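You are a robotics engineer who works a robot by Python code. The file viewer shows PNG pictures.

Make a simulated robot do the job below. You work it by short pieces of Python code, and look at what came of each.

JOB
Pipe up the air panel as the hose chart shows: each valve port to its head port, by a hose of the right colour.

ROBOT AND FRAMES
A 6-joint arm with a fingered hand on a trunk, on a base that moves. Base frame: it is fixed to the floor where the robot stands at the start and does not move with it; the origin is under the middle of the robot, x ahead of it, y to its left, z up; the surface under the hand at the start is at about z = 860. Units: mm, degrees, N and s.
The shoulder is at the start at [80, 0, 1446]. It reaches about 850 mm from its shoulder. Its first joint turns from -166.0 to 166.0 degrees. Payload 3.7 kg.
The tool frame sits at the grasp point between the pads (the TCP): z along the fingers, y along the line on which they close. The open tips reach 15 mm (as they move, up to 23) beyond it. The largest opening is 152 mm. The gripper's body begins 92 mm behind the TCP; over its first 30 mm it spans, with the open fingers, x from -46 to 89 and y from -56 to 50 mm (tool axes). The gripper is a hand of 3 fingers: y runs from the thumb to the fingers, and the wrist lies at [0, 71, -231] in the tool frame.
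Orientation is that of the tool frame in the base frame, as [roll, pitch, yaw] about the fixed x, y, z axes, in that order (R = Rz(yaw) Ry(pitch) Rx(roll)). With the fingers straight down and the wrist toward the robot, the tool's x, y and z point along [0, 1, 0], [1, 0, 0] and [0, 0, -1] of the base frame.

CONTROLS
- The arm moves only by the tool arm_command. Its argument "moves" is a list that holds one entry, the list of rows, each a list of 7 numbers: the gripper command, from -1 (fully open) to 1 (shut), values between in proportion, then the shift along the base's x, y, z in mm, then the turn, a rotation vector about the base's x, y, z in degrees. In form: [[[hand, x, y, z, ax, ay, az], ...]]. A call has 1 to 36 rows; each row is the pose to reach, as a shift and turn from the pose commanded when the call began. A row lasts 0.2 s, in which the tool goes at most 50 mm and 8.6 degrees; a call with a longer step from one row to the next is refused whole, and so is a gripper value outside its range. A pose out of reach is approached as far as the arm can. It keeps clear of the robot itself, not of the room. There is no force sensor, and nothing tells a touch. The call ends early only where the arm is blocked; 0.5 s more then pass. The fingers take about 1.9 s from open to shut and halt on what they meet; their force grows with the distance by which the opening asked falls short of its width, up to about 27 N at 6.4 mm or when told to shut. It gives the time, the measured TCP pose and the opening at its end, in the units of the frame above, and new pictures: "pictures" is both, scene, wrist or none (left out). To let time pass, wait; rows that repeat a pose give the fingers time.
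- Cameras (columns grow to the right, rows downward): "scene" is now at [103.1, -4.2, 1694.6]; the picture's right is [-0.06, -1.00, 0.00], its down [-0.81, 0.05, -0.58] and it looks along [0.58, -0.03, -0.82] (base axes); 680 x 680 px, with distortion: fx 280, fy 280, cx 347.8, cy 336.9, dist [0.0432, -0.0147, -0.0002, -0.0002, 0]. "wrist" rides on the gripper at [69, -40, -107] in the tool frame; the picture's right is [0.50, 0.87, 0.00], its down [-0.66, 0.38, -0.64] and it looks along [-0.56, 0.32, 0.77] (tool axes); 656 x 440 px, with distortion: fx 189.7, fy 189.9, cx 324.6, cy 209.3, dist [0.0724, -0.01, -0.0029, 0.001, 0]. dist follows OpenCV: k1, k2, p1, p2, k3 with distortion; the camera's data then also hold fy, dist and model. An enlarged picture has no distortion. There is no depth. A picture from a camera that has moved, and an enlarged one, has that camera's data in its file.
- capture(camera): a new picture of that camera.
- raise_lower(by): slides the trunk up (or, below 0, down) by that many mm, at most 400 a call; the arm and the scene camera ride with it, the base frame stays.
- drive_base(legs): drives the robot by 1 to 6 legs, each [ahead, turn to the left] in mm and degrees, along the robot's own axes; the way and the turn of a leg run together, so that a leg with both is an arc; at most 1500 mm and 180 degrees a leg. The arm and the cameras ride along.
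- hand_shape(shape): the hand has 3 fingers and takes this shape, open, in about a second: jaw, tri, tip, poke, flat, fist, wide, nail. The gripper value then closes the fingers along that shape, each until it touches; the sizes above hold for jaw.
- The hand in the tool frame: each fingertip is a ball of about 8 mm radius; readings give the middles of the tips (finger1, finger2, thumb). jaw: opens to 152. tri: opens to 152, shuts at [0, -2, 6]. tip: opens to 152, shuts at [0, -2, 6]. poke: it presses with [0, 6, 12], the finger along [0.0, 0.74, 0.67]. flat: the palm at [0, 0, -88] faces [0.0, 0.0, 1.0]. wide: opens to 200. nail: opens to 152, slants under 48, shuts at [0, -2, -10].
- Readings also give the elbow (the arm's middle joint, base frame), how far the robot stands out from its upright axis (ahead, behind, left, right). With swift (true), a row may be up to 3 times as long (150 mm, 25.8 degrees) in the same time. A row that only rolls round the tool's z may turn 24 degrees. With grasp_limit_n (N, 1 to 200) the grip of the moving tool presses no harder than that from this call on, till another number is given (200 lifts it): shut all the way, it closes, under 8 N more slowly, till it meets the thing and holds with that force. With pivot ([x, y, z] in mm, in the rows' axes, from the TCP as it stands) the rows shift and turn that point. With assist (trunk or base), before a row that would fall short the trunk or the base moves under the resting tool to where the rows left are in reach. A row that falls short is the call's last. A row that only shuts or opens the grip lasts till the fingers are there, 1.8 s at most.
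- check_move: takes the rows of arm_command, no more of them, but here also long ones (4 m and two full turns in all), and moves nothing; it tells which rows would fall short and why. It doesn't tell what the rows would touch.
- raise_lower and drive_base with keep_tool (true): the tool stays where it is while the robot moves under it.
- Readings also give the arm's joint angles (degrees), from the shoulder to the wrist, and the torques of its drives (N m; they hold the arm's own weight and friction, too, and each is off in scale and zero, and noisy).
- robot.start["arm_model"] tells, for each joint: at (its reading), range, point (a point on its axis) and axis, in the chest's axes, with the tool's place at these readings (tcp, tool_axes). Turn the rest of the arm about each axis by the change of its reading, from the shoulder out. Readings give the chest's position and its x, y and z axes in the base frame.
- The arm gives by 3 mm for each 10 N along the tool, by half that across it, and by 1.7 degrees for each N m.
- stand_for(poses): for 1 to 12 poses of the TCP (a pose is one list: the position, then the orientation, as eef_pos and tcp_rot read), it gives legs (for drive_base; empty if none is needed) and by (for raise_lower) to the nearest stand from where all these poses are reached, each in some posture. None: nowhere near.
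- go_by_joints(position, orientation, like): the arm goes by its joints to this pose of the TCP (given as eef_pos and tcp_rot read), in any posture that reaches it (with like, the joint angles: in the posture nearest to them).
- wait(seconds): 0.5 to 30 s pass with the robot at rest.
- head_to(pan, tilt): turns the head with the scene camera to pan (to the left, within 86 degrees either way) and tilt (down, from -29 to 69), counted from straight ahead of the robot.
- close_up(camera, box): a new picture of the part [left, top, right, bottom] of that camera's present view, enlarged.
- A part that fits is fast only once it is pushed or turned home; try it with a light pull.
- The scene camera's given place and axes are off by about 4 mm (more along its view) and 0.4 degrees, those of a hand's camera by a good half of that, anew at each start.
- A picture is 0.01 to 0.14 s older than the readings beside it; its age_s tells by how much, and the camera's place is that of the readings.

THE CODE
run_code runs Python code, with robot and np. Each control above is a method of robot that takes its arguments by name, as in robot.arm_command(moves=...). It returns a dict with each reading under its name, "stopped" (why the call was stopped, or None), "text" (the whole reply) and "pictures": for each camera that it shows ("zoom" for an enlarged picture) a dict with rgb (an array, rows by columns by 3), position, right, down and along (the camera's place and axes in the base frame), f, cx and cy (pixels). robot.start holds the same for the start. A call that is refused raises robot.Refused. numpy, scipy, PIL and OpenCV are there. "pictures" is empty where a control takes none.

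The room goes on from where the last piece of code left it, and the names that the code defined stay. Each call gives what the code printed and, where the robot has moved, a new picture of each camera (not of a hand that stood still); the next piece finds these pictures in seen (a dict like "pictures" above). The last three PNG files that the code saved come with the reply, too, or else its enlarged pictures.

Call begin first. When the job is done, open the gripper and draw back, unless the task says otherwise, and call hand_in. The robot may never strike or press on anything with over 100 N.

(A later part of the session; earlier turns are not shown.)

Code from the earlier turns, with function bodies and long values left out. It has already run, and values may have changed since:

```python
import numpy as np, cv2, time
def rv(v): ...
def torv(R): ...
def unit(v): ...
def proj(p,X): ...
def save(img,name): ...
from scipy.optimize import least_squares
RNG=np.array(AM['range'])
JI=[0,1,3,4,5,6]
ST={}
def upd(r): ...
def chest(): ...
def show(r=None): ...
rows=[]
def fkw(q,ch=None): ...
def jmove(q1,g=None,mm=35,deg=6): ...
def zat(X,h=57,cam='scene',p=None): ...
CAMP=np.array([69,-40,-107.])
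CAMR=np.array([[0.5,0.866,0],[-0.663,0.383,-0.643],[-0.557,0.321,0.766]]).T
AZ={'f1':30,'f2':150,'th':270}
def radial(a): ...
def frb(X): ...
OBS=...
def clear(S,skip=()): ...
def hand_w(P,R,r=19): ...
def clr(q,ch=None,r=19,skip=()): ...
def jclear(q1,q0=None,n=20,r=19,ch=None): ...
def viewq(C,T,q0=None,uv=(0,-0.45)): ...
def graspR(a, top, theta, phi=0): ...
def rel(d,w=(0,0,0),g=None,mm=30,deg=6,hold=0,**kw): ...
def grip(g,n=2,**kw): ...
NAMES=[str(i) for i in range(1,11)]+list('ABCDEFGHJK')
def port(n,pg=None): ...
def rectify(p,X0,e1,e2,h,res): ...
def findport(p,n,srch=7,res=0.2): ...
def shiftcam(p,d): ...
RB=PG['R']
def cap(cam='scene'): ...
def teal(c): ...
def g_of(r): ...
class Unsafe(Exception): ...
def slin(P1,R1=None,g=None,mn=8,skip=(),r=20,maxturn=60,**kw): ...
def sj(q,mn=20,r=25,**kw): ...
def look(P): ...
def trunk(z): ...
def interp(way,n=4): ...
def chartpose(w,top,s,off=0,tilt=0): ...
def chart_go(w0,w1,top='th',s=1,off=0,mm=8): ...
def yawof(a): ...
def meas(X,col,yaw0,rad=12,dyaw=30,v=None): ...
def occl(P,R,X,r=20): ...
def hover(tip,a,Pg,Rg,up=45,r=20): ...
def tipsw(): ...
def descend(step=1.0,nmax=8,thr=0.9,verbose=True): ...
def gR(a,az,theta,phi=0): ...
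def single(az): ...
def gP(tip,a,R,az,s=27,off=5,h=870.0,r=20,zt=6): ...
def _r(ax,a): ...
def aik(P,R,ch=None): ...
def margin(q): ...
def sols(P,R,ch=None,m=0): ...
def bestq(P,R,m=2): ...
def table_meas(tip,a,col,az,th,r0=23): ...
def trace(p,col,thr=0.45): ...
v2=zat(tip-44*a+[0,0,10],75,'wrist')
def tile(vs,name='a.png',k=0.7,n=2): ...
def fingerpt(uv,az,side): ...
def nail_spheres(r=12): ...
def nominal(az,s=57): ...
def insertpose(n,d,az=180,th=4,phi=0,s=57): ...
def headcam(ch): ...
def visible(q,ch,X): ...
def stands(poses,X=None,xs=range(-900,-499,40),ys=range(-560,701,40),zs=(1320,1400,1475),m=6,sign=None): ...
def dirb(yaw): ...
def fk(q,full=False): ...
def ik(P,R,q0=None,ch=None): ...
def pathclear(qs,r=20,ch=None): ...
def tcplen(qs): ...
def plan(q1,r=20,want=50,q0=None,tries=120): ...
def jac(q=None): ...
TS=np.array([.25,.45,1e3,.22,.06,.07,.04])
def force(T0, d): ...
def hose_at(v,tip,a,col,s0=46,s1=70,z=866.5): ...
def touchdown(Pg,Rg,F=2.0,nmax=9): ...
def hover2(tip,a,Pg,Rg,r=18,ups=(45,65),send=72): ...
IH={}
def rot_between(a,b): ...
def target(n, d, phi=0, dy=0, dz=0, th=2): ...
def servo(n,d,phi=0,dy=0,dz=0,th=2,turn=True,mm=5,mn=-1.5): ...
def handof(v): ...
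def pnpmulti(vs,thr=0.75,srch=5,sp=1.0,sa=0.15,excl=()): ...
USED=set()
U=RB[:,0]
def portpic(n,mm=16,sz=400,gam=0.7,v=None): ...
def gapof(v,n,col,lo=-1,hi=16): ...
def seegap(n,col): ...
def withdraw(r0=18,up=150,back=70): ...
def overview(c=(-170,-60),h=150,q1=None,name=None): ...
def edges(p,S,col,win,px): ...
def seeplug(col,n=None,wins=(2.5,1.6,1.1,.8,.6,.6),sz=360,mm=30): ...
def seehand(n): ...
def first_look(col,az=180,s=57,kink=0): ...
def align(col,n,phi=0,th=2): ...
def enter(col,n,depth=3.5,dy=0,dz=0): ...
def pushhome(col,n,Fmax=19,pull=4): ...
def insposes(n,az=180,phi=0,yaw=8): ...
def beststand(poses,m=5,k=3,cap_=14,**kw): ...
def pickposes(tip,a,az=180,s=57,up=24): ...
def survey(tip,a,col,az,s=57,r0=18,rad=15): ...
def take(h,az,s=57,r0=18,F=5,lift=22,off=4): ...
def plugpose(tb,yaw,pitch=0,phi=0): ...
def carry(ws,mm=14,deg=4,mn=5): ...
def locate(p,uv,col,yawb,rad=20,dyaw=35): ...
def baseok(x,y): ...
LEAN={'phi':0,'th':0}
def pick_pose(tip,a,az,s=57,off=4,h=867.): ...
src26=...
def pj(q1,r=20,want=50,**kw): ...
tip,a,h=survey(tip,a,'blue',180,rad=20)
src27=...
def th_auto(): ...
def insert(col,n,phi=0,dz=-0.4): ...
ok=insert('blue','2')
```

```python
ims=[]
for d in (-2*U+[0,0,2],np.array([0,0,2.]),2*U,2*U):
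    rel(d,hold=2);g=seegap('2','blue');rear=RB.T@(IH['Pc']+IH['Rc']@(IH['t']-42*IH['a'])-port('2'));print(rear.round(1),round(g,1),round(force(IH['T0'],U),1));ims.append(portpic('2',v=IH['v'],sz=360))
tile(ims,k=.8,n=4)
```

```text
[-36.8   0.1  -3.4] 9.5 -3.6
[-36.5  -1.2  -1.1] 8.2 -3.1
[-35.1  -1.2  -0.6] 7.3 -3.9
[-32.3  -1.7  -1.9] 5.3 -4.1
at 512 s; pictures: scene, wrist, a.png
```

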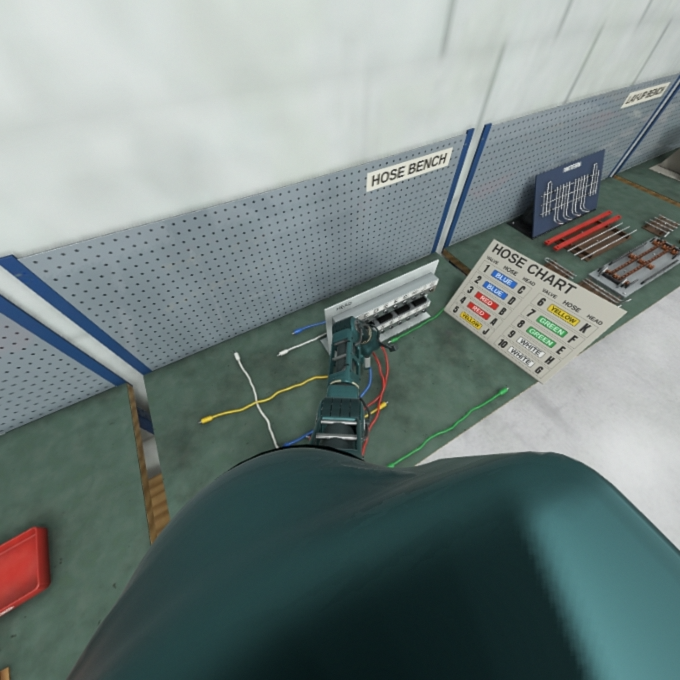

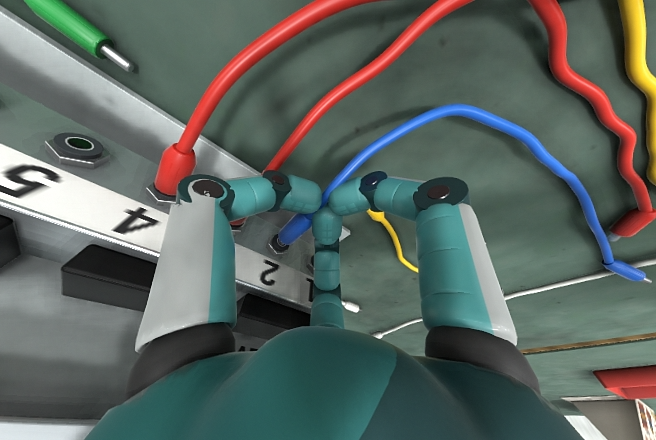

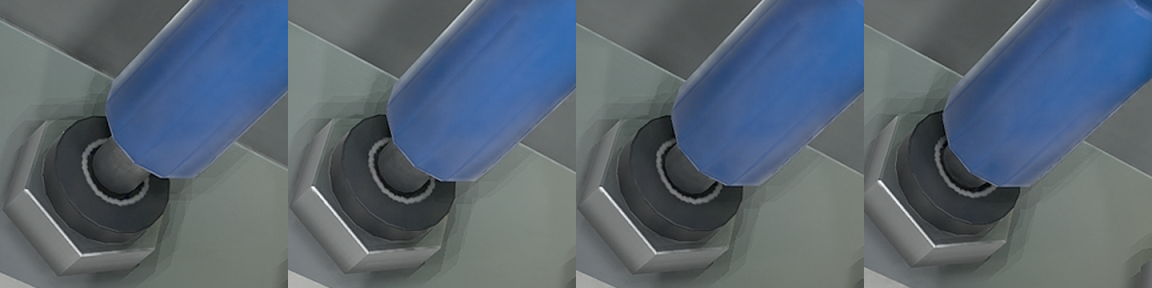

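```python
ims,ok=pushhome('blue','2');print(ok);tile(ims,k=.7,n=2,name='b.png')
assert ok;withdraw()
LV=[]
for yb in (0,-110,-220):
    T=frb([10,yb-50,1000]);q,e=viewq(frb([-170,yb,1150]),T,[40,20,0,100,20,-70,60],uv=(0,-0.5));print(q.round(),round(e,1),clr(q,r=18))
    if e<40 and clr(q,r=18)[0]>30:
        pj(q,r=18);w=cap('wrist');vs=[zat(frb([10,yb-50+dy,z]),90,'wrist',w) for dy in (45,-45) for z in (935,1045)]
        d,names=pnpmulti(vs,excl=USED);print(d,names);LV.append([shiftcam(v,d) for v in vs])
def labelpt(n): return port(n)+RB@[LX,0,22.5]
LX=9.8;rows=[]
for vs in LV:
    row=[]
    for n in ('1','3','5','7','9','A','C','E','G','K'):
        c=[rectify(v,labelpt(n),-RB[:,1],-RB[:,2],12,.3) for v in vs];c=[i for i,o in c if o.all()];row.append(c[0] if c else np.zeros((81,81,3)))
    rows.append(np.hstack(row))
save(np.vstack(rows),'a.png')
```

```text
push (F,gap,clear) [(-5.6, 4.9, 10.4), (-8.2, 3.9, 8.1), (-10.3, 3.2, 7.1), (-12.1, 3.1, 6.4), (-15.2, 2.6, 5.0), (-18.3, 2.0, 3.8), (-20.8, 1.3, 2.4)]
pull (F,gap) [(-16.5, -0.7), (-12.4, -0.7), (-9.1, 1.6), (-5.3, 2.1), (-2.3, 2.3), (0.1, 2.3), (3.7, 2.9)]
False
Traceback (most recent call last):
  File "code89", line 3, in <module>
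    assert ok;withdraw()
           ^^
AssertionError
at 526 s; pictures: scene, wrist, b.png
```

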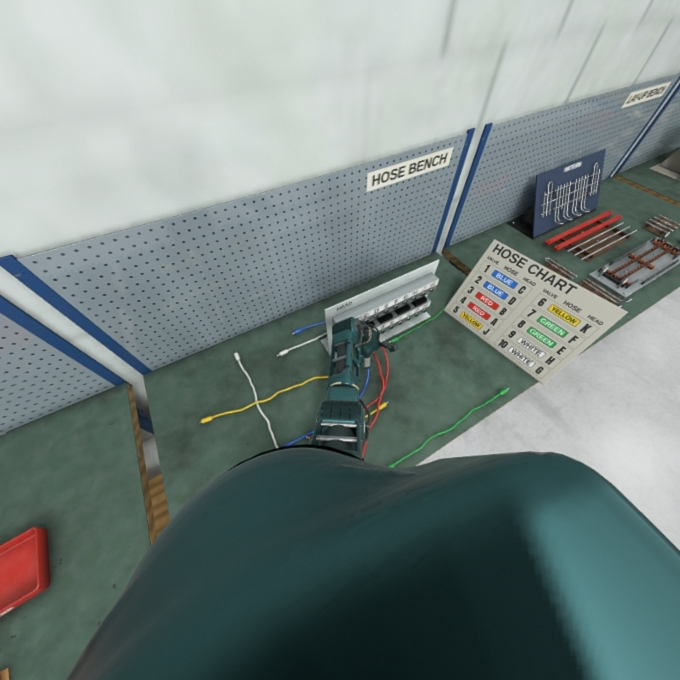

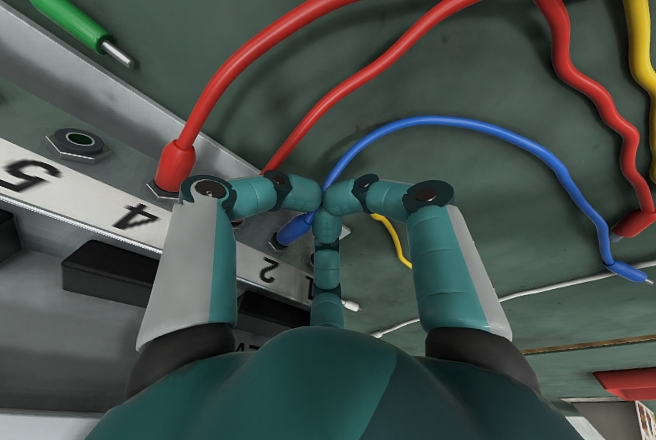

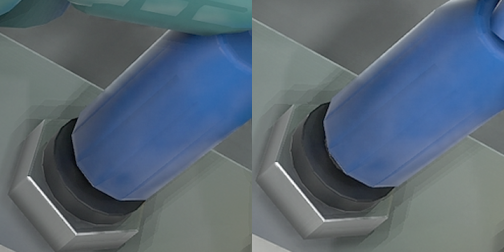

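```python
print(ST['fingertips'],ST['grip_width'],RB.T@(IH['Pc']-port('2')));v0=zat(port('2')-30*U,55,'wrist')
withdraw(up=90,back=60)
T=port('3')-15*U;q,e=viewq(frb([-45,40,1070]),T,None,uv=(0,-0.5));print(q.round(),round(e,1),clr(q,r=18))
if clr(q,r=18)[0]<12:
    q,e=viewq(frb([-80,60,1070]),T,None,uv=(0,-0.5));print(q.round(),round(e,1),clr(q,r=18))
assert clr(q,r=18)[0]>12
pj(q,r=18,want=25);w=cap('wrist');v=zat(T,75,'wrist',w);d,names=pnpmulti([v,zat(T,200,'wrist',w)],excl=USED|{'2'});v=shiftcam(v,d);print(names,d)
for n,c in (('2','blue'),('3','red'),('4','red')): print(n,gapof(v,n,c))
tile([v0,v],k=1)
```

```text
[[5.4, 2.9, -9.2], [-6.5, 2.7, -9.8], [0.5, -13.8, -9.0]] 0.3 [-50.39   5.21  -9.14]
[  22.    3.    0.   78.  -59.  -14. -168.] 0.2 (np.float64(11.1), 'vblock')
[  28.   -4.    0.   82.  -65.    4. -169.] 0.3 (np.float64(38.0), 'vblock')
['1'] [ 0.28 -0.71 -0.07  0.04  0.02  0.02]
2 [4.25 4.25 4.2  4.   4.1  4.1  3.95 4.05 4.05]
3 [0.3  0.45 0.5  0.4  0.55 0.55 0.55 0.65 0.85]
4 [ 0.1   0.15  0.15 -0.05  0.2   0.25  0.05  0.35  0.4 ]
at 535 s; pictures: scene, wrist, a.png
```

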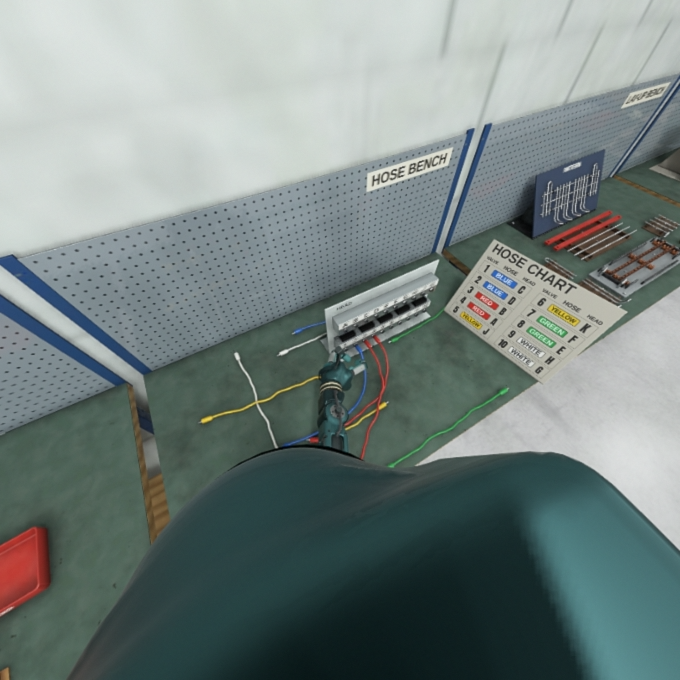

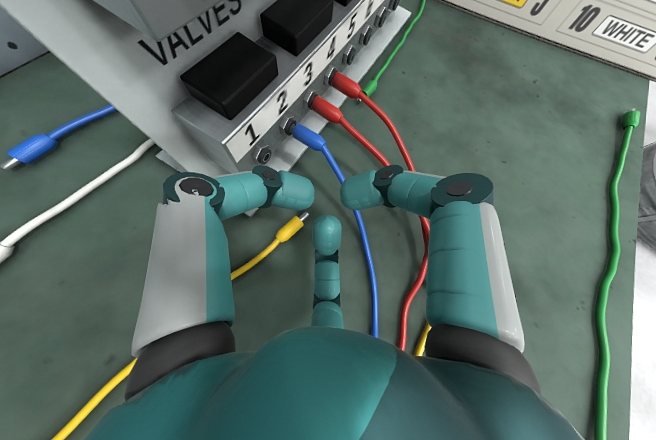

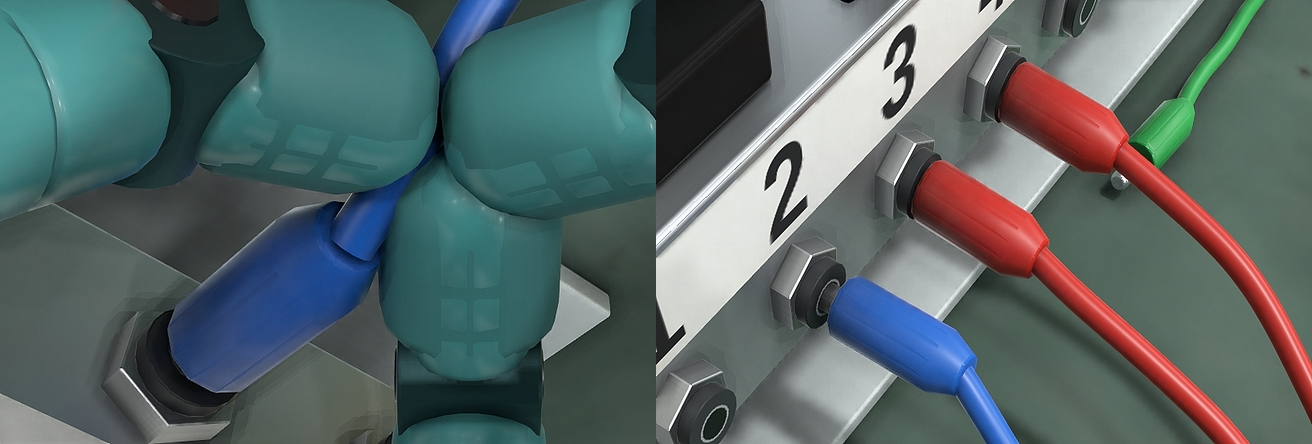

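```python
show()
src28=r'''
def viewq(C,T,q0=None,uv=(0,-0.45),cl=25,r=18):
    q0=np.array(ST['joint angles'] if q0 is None else q0,float);lo=RNG[JI,0]+8;hi=RNG[JI,1]-8;hi[4]=-22;lo[2]=20
    def cost(x):
        q=np.zeros(7);q[JI]=x;P,R,pts=fkw(q);c=P+R@CAMP;d=R@CAMR@unit([uv[0],uv[1],1])
        return np.r_[c-C,200*(d-unit(np.array(T)-c)),0.05*(x-q0[JI]),3*max(0,cl+3-min(clear(hand_w(P,R,r)).values()))]
    s=least_squares(cost,np.clip(q0[JI],lo+1,hi-1),bounds=(lo,hi),max_nfev=40);q=np.zeros(7);q[JI]=s.x
    return q,np.linalg.norm(s.fun[:6])
LX=9.8
def labelpt(n): return port(n)+RB@[LX,0,22.5]
'''
open('lib28.py','w').write(src28); exec(src28)
q=np.array(ST['joint angles']);q[3]+=25;q[5]=-40;print(jclear(q,r=18));sj(q,r=18,mn=15);show()
LV=[]
for yb in (10,-110,-230):
    T=frb([10,yb-40,1000]);q,e=viewq(frb([-170,yb,1150]),T,[40,20,0,100,20,-70,60],uv=(0,-0.55));print(q.round(),round(e,1),clr(q,r=18))
    if e<60 and clr(q,r=18)[0]>25:
        pj(q,r=18);w=cap('wrist');vs=[zat(frb([10,yb-40+dy,z]),90,'wrist',w) for dy in (45,-45) for z in (935,1045)]
        d,names=pnpmulti(vs,excl=USED|{'2'});print(d,names);LV.append([shiftcam(v,d) for v in vs])
rows=[]
for vs in LV:
    row=[]
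    for n in ('1','3','5','7','10','A','C','E','G','K'):
        c=[rectify(v,labelpt(n),-RB[:,1],-RB[:,2],12,.3) for v in vs];c=[i for i,o in c if o.all()];row.append(c[0] if c else np.zeros((81,81,3)))
    rows.append(np.hstack(row))
save(np.vstack(rows),'a.png')
```

```text
t 535.1 pos [736.6, -45.7, 947.8] rot [-148.4, -52.4, -107.1] w 20.7 q [27.6, -4.1, 0.0, 82.1, -66.8, 2.5, -167.6] stop None
(np.float64(33.6), 'hports')
t 537.1 pos [616.6, -107.9, 1082.4] rot [-136.7, -51.2, -155.6] w 20.7 q [27.1, -3.9, 0.0, 106.8, -67.6, -40.5, -166.6] stop None
[ 70.   3.   0.  87.  87. -90.  42.] 0.1 (np.float64(104.4), 'hports')
[-0.77 -0.82 -0.14 -0.16  0.11 -0.13] ['1', '5', '6', 'A', 'B', 'C', 'D']
[ 69.   9.   0.  79.  98. -64.  63.] 0.1 (np.float64(86.9), 'hports')
[ 1.01 -2.06  0.92 -0.2  -0.06 -0.05] ['5', '6', '7', '8', 'C', 'D', 'E', 'F']
[ 65.  20.   0.  72.  94. -33.  95.] 0.1 (np.float64(71.5), 'hports')
[-0.04 -0.74 -1.6  -0.12  0.04  0.02] ['10', '7', '8', '9', 'G', 'H', 'J']
at 555 s; pictures: scene, wrist, a.png
```

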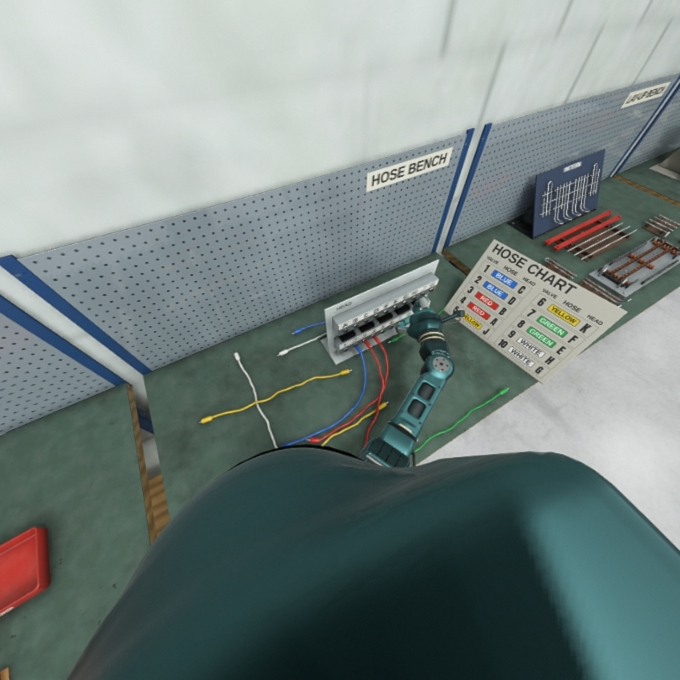

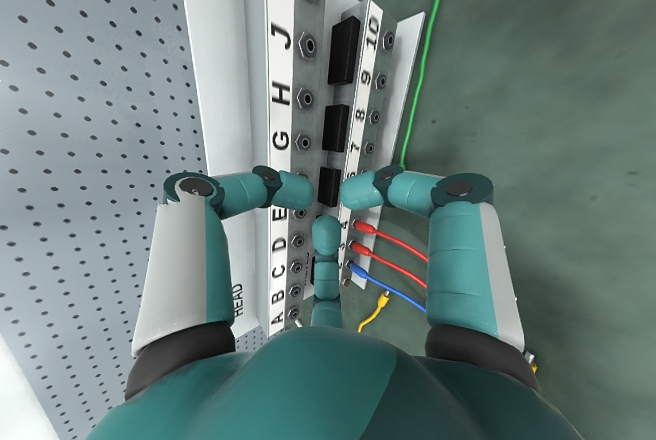

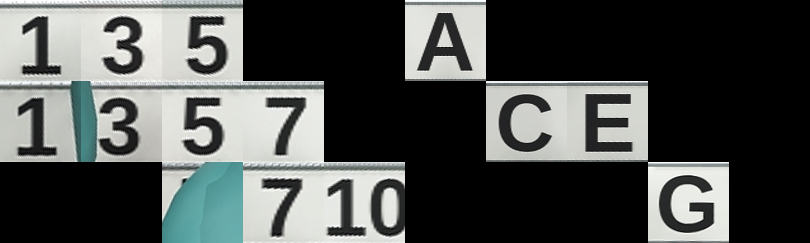

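```python
src29=r'''
LT={}
def labpatch(v,n,h,res=.3,lx=None):
    X=port(n)+RB@[LX if lx is None else lx,0,21.8]
    if (X-v['position'])@v['along']<20: return None
    im,ok=rectify(v,X,-RB[:,1],-RB[:,2],h,res)
    if not ok.all() or teal(im).mean()>0.01: return None
    return im.mean(2)
def submax(m):
    _,s,_,(j,i)=cv2.minMaxLoc(m)
    if not(0<i<m.shape[0]-1 and 0<j<m.shape[1]-1): return None
    dj=0.5*(m[i,j-1]-m[i,j+1])/(m[i,j-1]-2*m[i,j]+m[i,j+1]-1e-9);di=0.5*(m[i-1,j]-m[i+1,j])/(m[i-1,j]-2*m[i,j]+m[i+1,j]-1e-9)
    return s,np.array([j+dj,i+di])-(m.shape[0]-1)/2
def findlabel(v,n,srch=4.5):
    if n not in LT: return None
    X=port(n)+RB@[LX,0,21.8]
    if (X-v['position'])@v['along']<20: return None
    im,ok=rectify(v,X,-RB[:,1],-RB[:,2],9.9+srch,.3);k=int(round(srch/.3))
    if not ok[k:-k,k:-k].all() or teal(im[k:-k,k:-k]).mean()>0.03: return None
    r=submax(cv2.matchTemplate(im.mean(2),LT[n],cv2.TM_CCOEFF_NORMED))
    if r is None or r[0]<0.88: return None
    o=r[1]*.3;return X,proj(v,X-o[0]*RB[:,1]-o[1]*RB[:,2]),o
def pnpmulti(vs,thr=0.75,srch=5,sp=1.0,sa=0.15,excl=()):
    D=[];names=set()
    for v in vs:
        X=[];Uv=[];W=[]
        for n in NAMES:
            if np.linalg.norm(port(n)-v['position'])>900: continue
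            u=proj(v,port(n));H,Wd=v['rgb'].shape[:2]
            if not(-250<u[0]<Wd+250 and -250<u[1]<H+250): continue
            f=findport(v,n,srch=srch) if n not in excl else None
            if f is not None and f[1]>thr: X.append(port(n));Uv.append(f[0]);W.append(.15);names.add(n)
            f=findlabel(v,n)
            if f is not None: X.append(f[0]);Uv.append(f[1]);W.append(.15*v['f']/((f[0]-v['position'])@v['along']));names.add('('+n+')')
        if X: D.append((v,np.array(X),np.array(Uv),np.array(W)[:,None]))
    if not D: return np.zeros(6),[]
    def f(d): return np.concatenate([d[:3]/sp,d[3:]/sa]+[((np.atleast_2d(proj(shiftcam(v,d),X))-U)/W).ravel() for v,X,U,W in D])
    s=least_squares(f,np.zeros(6),loss='soft_l1');return s.x,sorted(names)
'''
open('lib29.py','w').write(src29); exec(src29)
for lx in (7,8,9,10,11):
    out=[]
    for n in NAMES:
        c=[next((x for x in (labpatch(v,n,9.9,lx=lx) for v in vs) if x is not None),None) for vs in LV];c=[x for x in c if x is not None]
        if len(c)>1: r=submax(cv2.matchTemplate(c[0],c[1][8:-8,8:-8],cv2.TM_CCOEFF_NORMED));out.append((n,None if r is None else (r[1]*.3).round(2).tolist()))
    print(lx,out)
```

```text
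7 [('1', [-0.6100000143051147, -0.03999999910593033]), ('4', [-0.6800000071525574, 0.009999999776482582]), ('5', [-0.6899999976158142, 0.05999999865889549]), ('6', [-0.6800000071525574, 0.09000000357627869]), ('7', [-0.7099999785423279, -0.10000000149011612]), ('8', [-0.7900000214576721, -0.009999999776482582]), ('C', [-0.6700000166893005, -0.009999999776482582])]
8 [('1', [0.05999999865889549, -0.05999999865889549]), ('4', [-0.019999999552965164, -0.0]), ('5', [-0.029999999329447746, 0.029999999329447746]), ('6', [-0.019999999552965164, 0.07000000029802322]), ('7', [-0.05000000074505806, -0.029999999329447746]), ('8', [-0.11999999731779099, -0.019999999552965164]), ('C', [0.0, -0.029999999329447746])]
9 [('1', [0.7400000095367432, -0.05999999865889549]), ('4', [0.6399999856948853, -0.009999999776482582]), ('5', [0.6299999952316284, 0.0]), ('6', [0.6399999856948853, 0.03999999910593033]), ('7', [0.6200000047683716, -0.009999999776482582]), ('8', [0.5600000023841858, -0.05000000074505806]), ('C', [0.6700000166893005, -0.05000000074505806])]
10 [('1', [1.409999966621399, -0.14000000059604645]), ('4', [1.309999942779541, -0.009999999776482582]), ('5', [1.2999999523162842, -0.009999999776482582]), ('6', [1.2999999523162842, 0.019999999552965164]), ('7', [1.2899999618530273, 0.009999999776482582]), ('8', [1.2300000190734863, -0.05999999865889549]), ('C', [1.340000033378601, -0.05999999865889549])]
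11 [('4', [1.9700000286102295, -0.09000000357627869]), ('5', [1.9700000286102295, -0.03999999910593033]), ('6', [1.9600000381469727, -0.009999999776482582]), ('7', [1.9600000381469727, -0.10000000149011612]), ('8', [1.899999976158142, -0.09000000357627869]), ('C', [2.0199999809265137, -0.07000000029802322])]
at 555 s; pictures: none, as the robot has not moved
```

```python
LX=8.0
for k in ('hblock','vblock'): OBS[k][0][0]=8
def learn(vs):
    for n in NAMES:
        if n not in LT:
            c=[x for x in (labpatch(v,n,9.9) for v in vs) if x is not None]
            if c: LT[n]=c[0]
for vs in LV: learn(vs)
print(list(LT))
src30=r'''
def chuckpose(n,gap,top='f1',th=55,phi=0,s=31):
    R=graspR(RB[:,0],top,th,phi);X=port(n)+RB[:,0]*(11.7-gap-s)
    return X-R@(radial(AZ[top])*-2.0+[0,0,6]),R
'''
open('lib30.py','w').write(src30); exec(src30)
upd(robot.hand_shape(shape='jaw'));grip(g_of(21))
for top in ('f1','th','f2'):
    P,R=chuckpose('2',4,top);print(top,aik(P,R)[:1],aik(P+30*U,R)[:1],min(clear(hand_w(P+4*U,R,17)).items(),key=lambda x:x[1]))
```

```text
['1', '2', '3', '4', '5', '6', 'A', 'B', 'C', '7', '8', 'D', 'E', '9', '10', 'G', 'H', 'J']
f1 [array([ 57.02,  39.43,   0.  ,  24.63,  42.84, -83.81, -26.32])] [] ('vports', np.float64(0.07726474547164308))
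th [] [] ('vports', np.float64(0.07726474547164308))
f2 [array([ 46.48,  13.05,   0.  ,  70.8 ,  -6.08, -38.78, -85.93])] [array([ 43.29,  17.32,   0.  ,  64.48, -10.07, -37.18, -80.37])] ('vports', np.float64(0.07726474547164308))
at 559 s; pictures: scene, wrist
```

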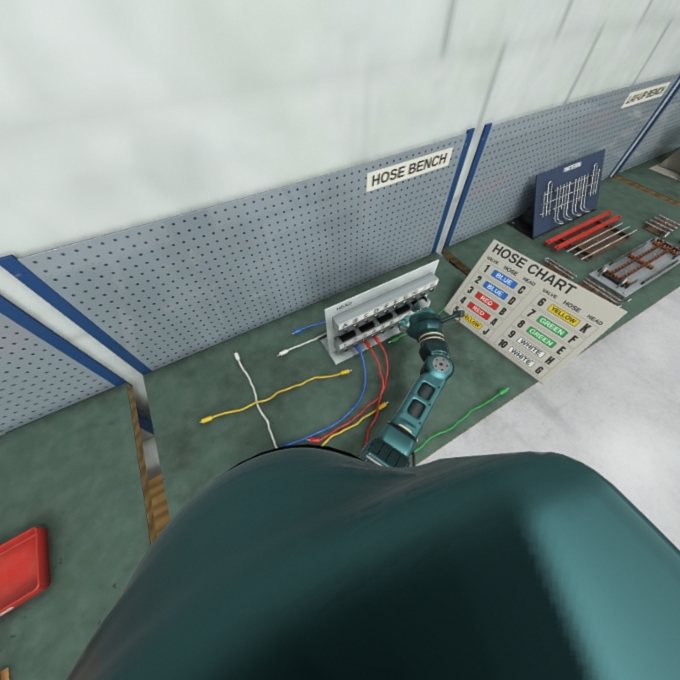

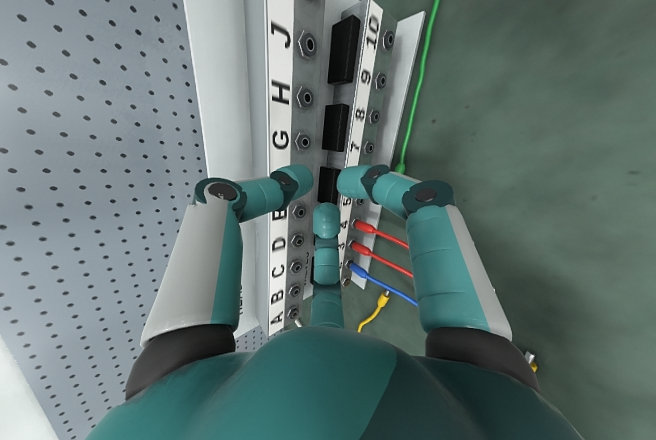

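```python
trunk(1400)
P,R=chuckpose('2',4,'f1');print(aik(P,R)[:1],aik(P+25*U,R)[:1])
Ph=P+[0,0,38]-10*U;pj(bestq(Ph-25*U+[0,0,20],R),r=21,want=30);slin(Ph,R,r=21,mn=3,hold=1)
def seehand2(n):
    w=cap('wrist');vs=[zat(port(n)+[0,0,10],110,'wrist',w),zat(port(n)+[0,0,10],240,'wrist',w)]
    d,names=pnpmulti(vs,excl=USED|{n});v=shiftcam(vs[0],d);IH['v']=v;IH['Pc'],IH['Rc']=handof(v);IH['names']=names;return v
v=seehand2('2');print(IH['names'],RB.T@(IH['Pc']-Ph))
rel(P+[0,0,16]-IH['Pc'],torv(R@IH['Rc'].T),mm=6,hold=1);v=seehand2('2');print(IH['names'],RB.T@(IH['Pc']-P))
rel(P-IH['Pc'],mm=4,hold=2);v2=seehand2('2');print(IH['names'],RB.T@(IH['Pc']-P),ST['fingertips']);tile([v,v2],k=.9)
```

```text
[array([  56.9 ,   30.03,    0.  ,   60.29,   43.96, -102.97,   -8.24])] [array([ 54.4 ,  33.43,   0.  ,  54.16,  43.99, -99.27,  -8.33])]
Traceback (most recent call last):
  File "code94", line 4, in <module>
    Ph=P+[0,0,38]-10*U;pj(bestq(Ph-25*U+[0,0,20],R),r=21,want=30);slin(Ph,R,r=21,mn=3,hold=1)
                          ~~~~~^^^^^^^^^^^^^^^^^^^^
  File "code55", line 4, in bestq
    if not s: raise Unsafe(f'no ik {aik(P,R)}')
              ^^^^^^^^^^^^^^^^^^^^^^^^^^^^^^^^^
Unsafe: no ik [array([  60.67,   26.42,    0.  ,   79.16,   47.47, -116.32,    0.56]), array([  60.67,   26.42,    0.  ,   79.16, -132.53,  116.32, -179.44])]
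at 560 s; pictures: scene, wrist
```

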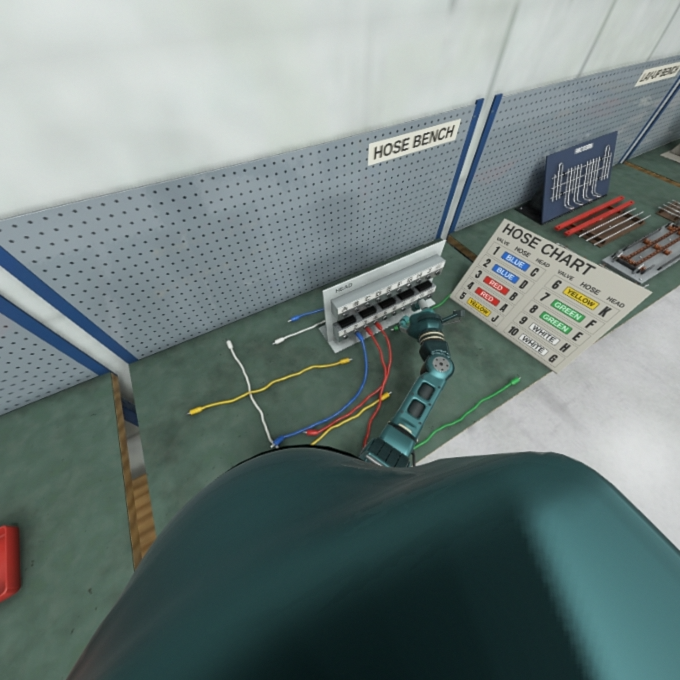

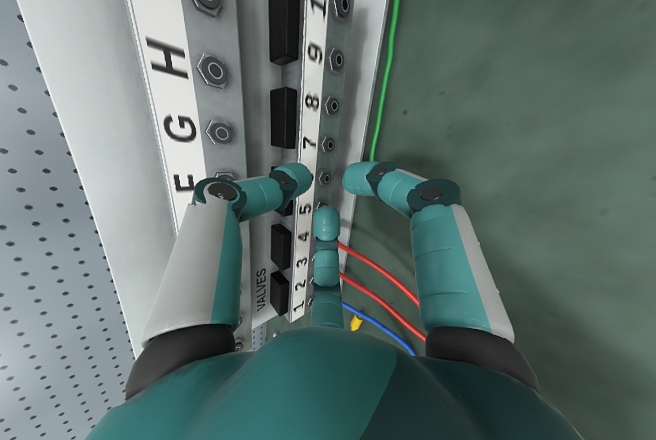

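```python
src31=r'''
def trunk(z,keep=False):
    d=z-ST['chest position'][2];lo,hi=ST['trunk travel left (down, up)'];d=float(np.clip(d,lo+1,hi-1))
    if abs(d)<3: return
    if not keep:
        c,Rc=chest();q=np.array(ST['joint angles']);m=min(clr(q,(c+[0,0,d*t],Rc),18) for t in (.25,.5,.75,1))
        if m[0]<min(15,clr(q,r=18)[0]-1): raise Unsafe(f'trunk {m}')
    upd(robot.raise_lower(by=d,keep_tool=keep))
def seehand2(n):
    w=cap('wrist');vs=[zat(port(n)+[0,0,10],110,'wrist',w),zat(port(n)+[0,0,10],240,'wrist',w)]
    d,names=pnpmulti(vs,excl=USED|{n});v=shiftcam(vs[0],d);IH['v']=v;IH['Pc'],IH['Rc']=handof(v);IH['names']=names;return v
'''
open('lib31.py','w').write(src31); exec(src31)
trunk(1438)
P,R=chuckpose('2',4,'f1');print(aik(P,R)[:1],aik(P+25*U,R)[:1])
Ph=P+[0,0,38]-10*U;pj(bestq(Ph-20*U+[0,0,10],R),r=21,want=30);slin(Ph,R,r=21,mn=3,hold=1)
v=seehand2('2');print(IH['names'],RB.T@(IH['Pc']-Ph))
rel(P+[0,0,16]-IH['Pc'],torv(R@IH['Rc'].T),mm=6,hold=1);v=seehand2('2');print(IH['names'],RB.T@(IH['Pc']-P))
rel(P-IH['Pc'],mm=4,hold=2);v2=seehand2('2');print(IH['names'],RB.T@(IH['Pc']-P),ST['fingertips']);tile([v,v2],k=.9)
```

```text
[array([ 57.06,  32.72,   0.  ,  46.82,  42.74, -95.21, -15.85])] [array([ 54.56,  37.31,   0.  ,  38.08,  43.23, -90.51, -16.9 ])]
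['(1)', '(2)', '(4)', '(5)', '(6)', '(7)', '(C)', '(D)', '(E)', '(G)', '1', '5', '6', '7', '8', '9', 'A', 'B'] [-0.72  0.42  1.01]
['(1)', '(4)', '(5)', '(G)', '1', '5', '6', '7', 'B', 'C', 'D', 'E', 'F'] [-0.03  0.2  16.01]
['(1)', '(4)', '1', '5', '6', '7', '8', 'D', 'E', 'F', 'G'] [ 1.12 -1.72  3.24] [[18.5, 10.8, 5.6], [-16.9, 9.7, 5.4], [0.3, -21.5, 5.6]]
at 572 s; pictures: scene, wrist, a.png
```

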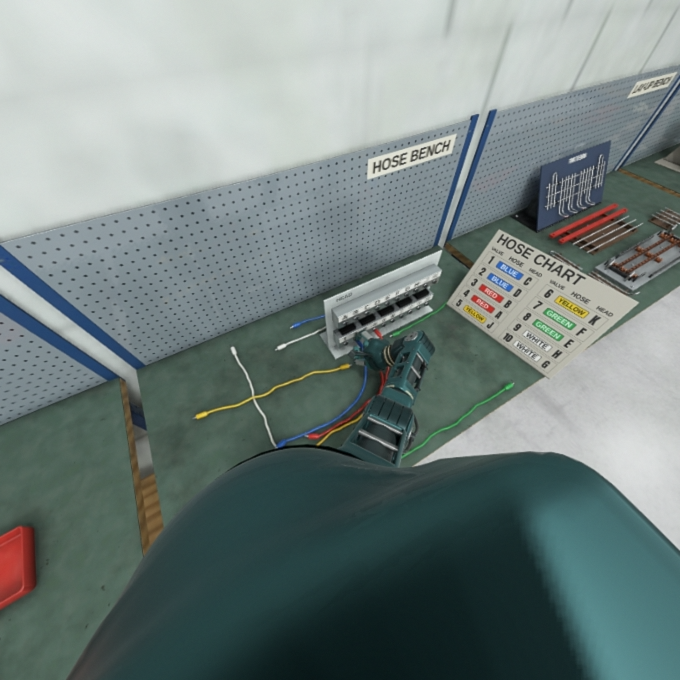

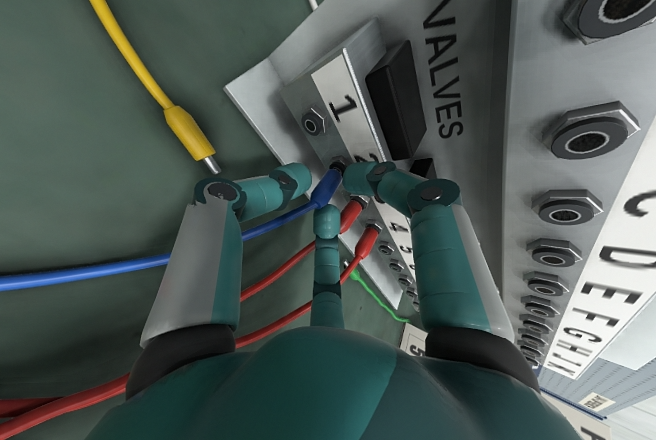

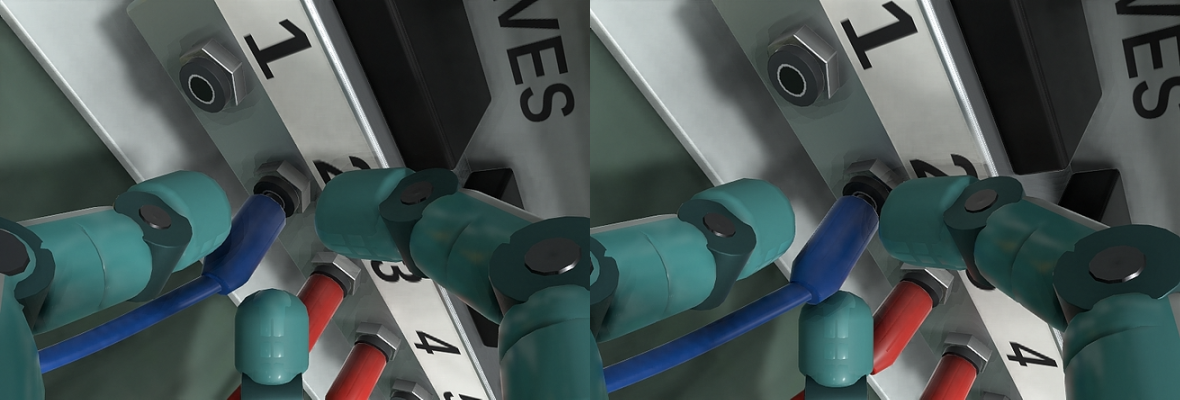

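```python
r=grip(1,n=2,grasp_limit_n=4);print(r['fingertips'],r['grip_width'])
v=seehand2('2');print(RB.T@(IH['Pc']-P))
r=grip(1,n=3,grasp_limit_n=20);print(r['fingertips'],r['grip_width']);T0=np.array(ST['joint torques'])
def tipc(): return RB.T@((np.array(ST['fingertips'])@IH['Rc'].T+IH['Pc'])-port('2')).T
v=seehand2('2');print(tipc().T);x0=RB.T@(IH['Pc']-P);ims=[v]
for i in range(8):
    rel(3*U,hold=2);v=seehand2('2');f=force(T0,U);x=RB.T@(IH['Pc']-P);print(round(f,1),round(force(T0,RB[:,1]),1),round(force(T0,RB[:,2]),1),x.round(1),gapof(v,'2','blue').round(1))
    if f<-17: break
ims.append(v);tile(ims,k=.9);print(ST['fingertips'])
```

```text
[[11.7, 7.1, 5.8], [-11.0, 6.3, 7.1], [-0.3, -15.2, 7.0]] 12.8
[ 0.01 -2.06  1.95]
[[11.7, 6.5, 5.1], [-9.7, 5.7, 5.8], [-0.4, -13.9, 6.0]] 12.8
[[-14.7   -1.37  16.36]
 [-24.92 -11.38   0.41]
 [-25.75  10.24  -1.15]]
-0.9 1.1 0.2 [ 0.7 -1.6  3.2] [ 4.1  4.2  4.1  3.7  3.7 13.5 15.9 16.8 16.8]
-4.4 0.3 -2.4 [ 1.  -1.6  3.3] [ 4.2  4.2  4.   3.6  3.7 13.3 15.6 16.8 16.8]
-8.8 0.3 -5.5 [ 1.5 -1.5  3.5] [ 3.7  3.9  3.8  3.5  3.5 13.  15.3 16.2 16.8]
-12.6 1.8 -8.0 [ 2.  -1.6  3.6] [ 3.5  3.8  3.5  3.3  3.3 12.5 14.9 16.1 16.8]
-16.4 0.9 -10.7 [ 2.8 -1.5  3.8] [ 3.2  3.5  3.3  2.9  3.  12.1 14.4 15.7 16.6]
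-18.4 2.4 -11.7 [ 4.1 -1.6  4.1] [ 3.1  3.2  3.   2.7  2.7 11.5 13.5 15.2 16.1]
[[10.7, 6.5, 3.5], [-10.7, 6.4, 5.0], [0.3, -15.4, 5.9]]
at 579 s; pictures: scene, wrist, a.png
```

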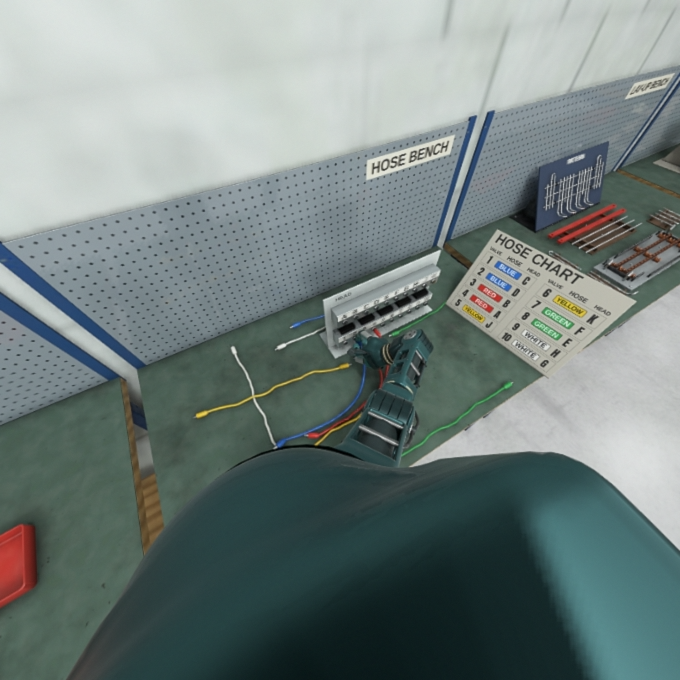

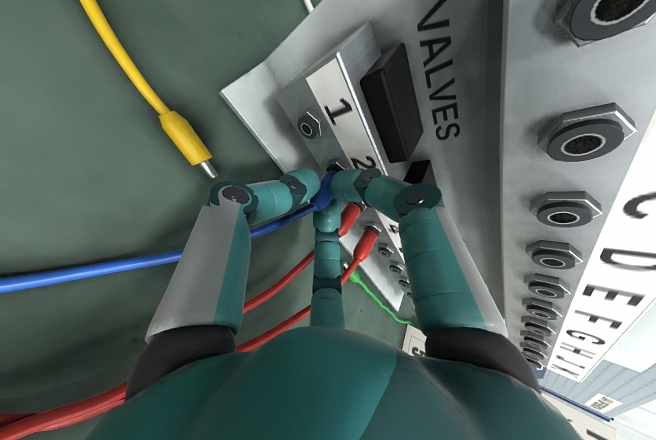

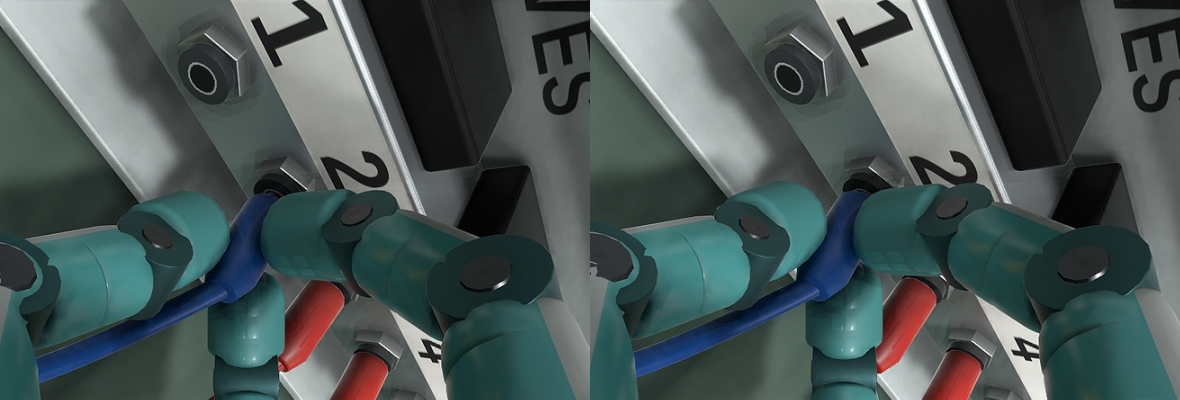

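```python
src32=r'''
def force3(T0):
    J=jac()/TS[:,None];return RB.T@np.linalg.lstsq(J,-(np.array(ST['joint torques'])-T0)/TS,rcond=None)[0]
'''
open('lib32.py','w').write(src32); exec(src32)
F=force3(T0);print(F)
for i in range(5):
    d=RB@np.array([2.0 if F[0]>-26 else 0,np.clip(0.35*F[1],-1.5,1.5),np.clip(0.35*F[2],-1.5,1.5)])
    rel(d,hold=2);v=seehand2('2');F=force3(T0);x=RB.T@(IH['Pc']-P);g=gapof(v,'2','blue');print(F.round(1),x.round(1),g[:5].round(1),ST['fingertips'])
    if np.median(g[:4])<1: break
save(v['rgb'],'a.png')
```

```text
[-23.95   2.54   5.76]
[-24.    1.6   4.4] [ 6.2 -1.6  4.3] [1.9 1.9 1.7 1.4 1.4] [[9.9, 6.2, 2.7], [-10.7, 6.4, 5.0], [0.3, -15.4, 5.9]]
[-19.2  -0.2   3. ] [11.1 -1.3  5.8] [-0.5 -0.5 -0.6 -0.7  4.2] [[8.9, 4.2, 1.1], [-10.7, 6.4, 5.0], [-0.6, -16.7, 6.5]]
at 580 s; pictures: scene, wrist, a.png
```

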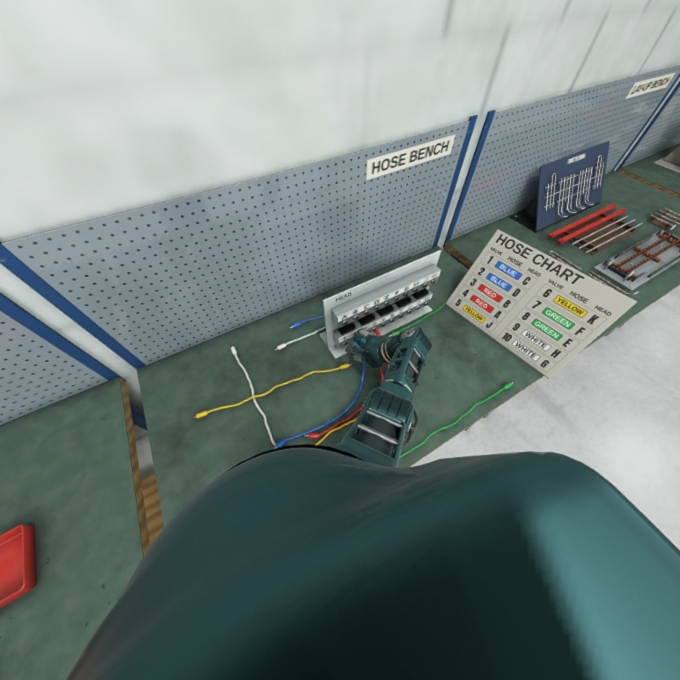

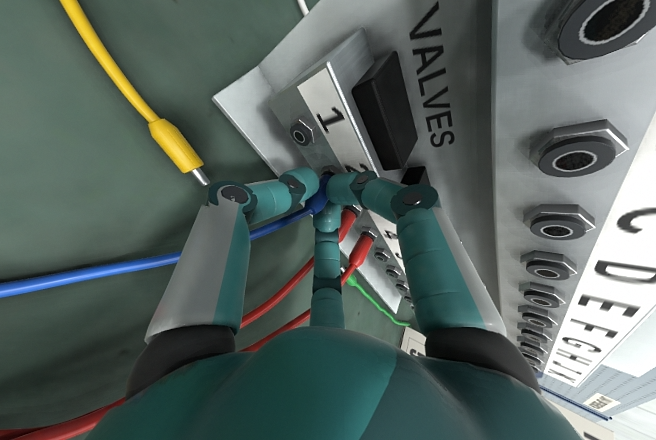

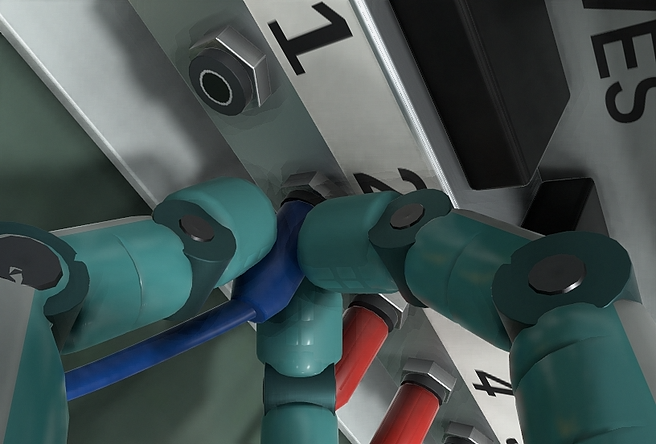

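```python
for i in range(10):
    rel(RB@np.array([-3.0,np.clip(0.3*F[1],-1,1),np.clip(0.3*F[2],-1,1)]),hold=2);v=seehand2('2');F=force3(T0);g=gapof(v,'2','blue');print(F.round(1),(RB.T@(IH['Pc']-P)).round(1),g[:4].round(1))
    if F[0]>5: break
rel(3*U,hold=1);grip(g_of(20),n=3,grasp_limit_n=200);rel(-4*U+[0,0,15],mm=5);slin(P+[0,0,42]-20*U,R,r=20,mn=3)
v=seehand2('2');print([gapof(v,n,c).round(1) for n,c in (('2','blue'),)]);save(v['rgb'],'a.png')
if np.median(g[:4])<1: USED.add('2')
```

```text
[-14.8  -2.2   1.3] [11.  -1.3  5.8] [-0.4 -0.5 -0.5 -1. ]
[-10.1  -2.1  -0.7] [10.8 -1.3  5.8] [-0.4 -0.5 -1.1 -0.8]
[-5.9  1.  -0.5] [10.4 -1.4  5.7] [-0.5 -0.5 -0.6 -0.7]
[-1.1 -0.4 -0.9] [10.1 -1.4  5.6] [-0.6 -0.4 -0.4 -0.8]
[ 4.7 -1.  -3.4] [ 9.8 -1.4  5.5] [-0.3 -0.4 -0.3 -0.9]
[ 8.3 -1.1  0.1] [ 9.3 -1.4  5.4] [-0.3 -0.3 -0.4 -0.6]
[array([-0.2, -0.2, -0.4, -0.2, -0.1, -0.9, -0.1,  0.1, -0. ])]
at 589 s; pictures: scene, wrist, a.png
```

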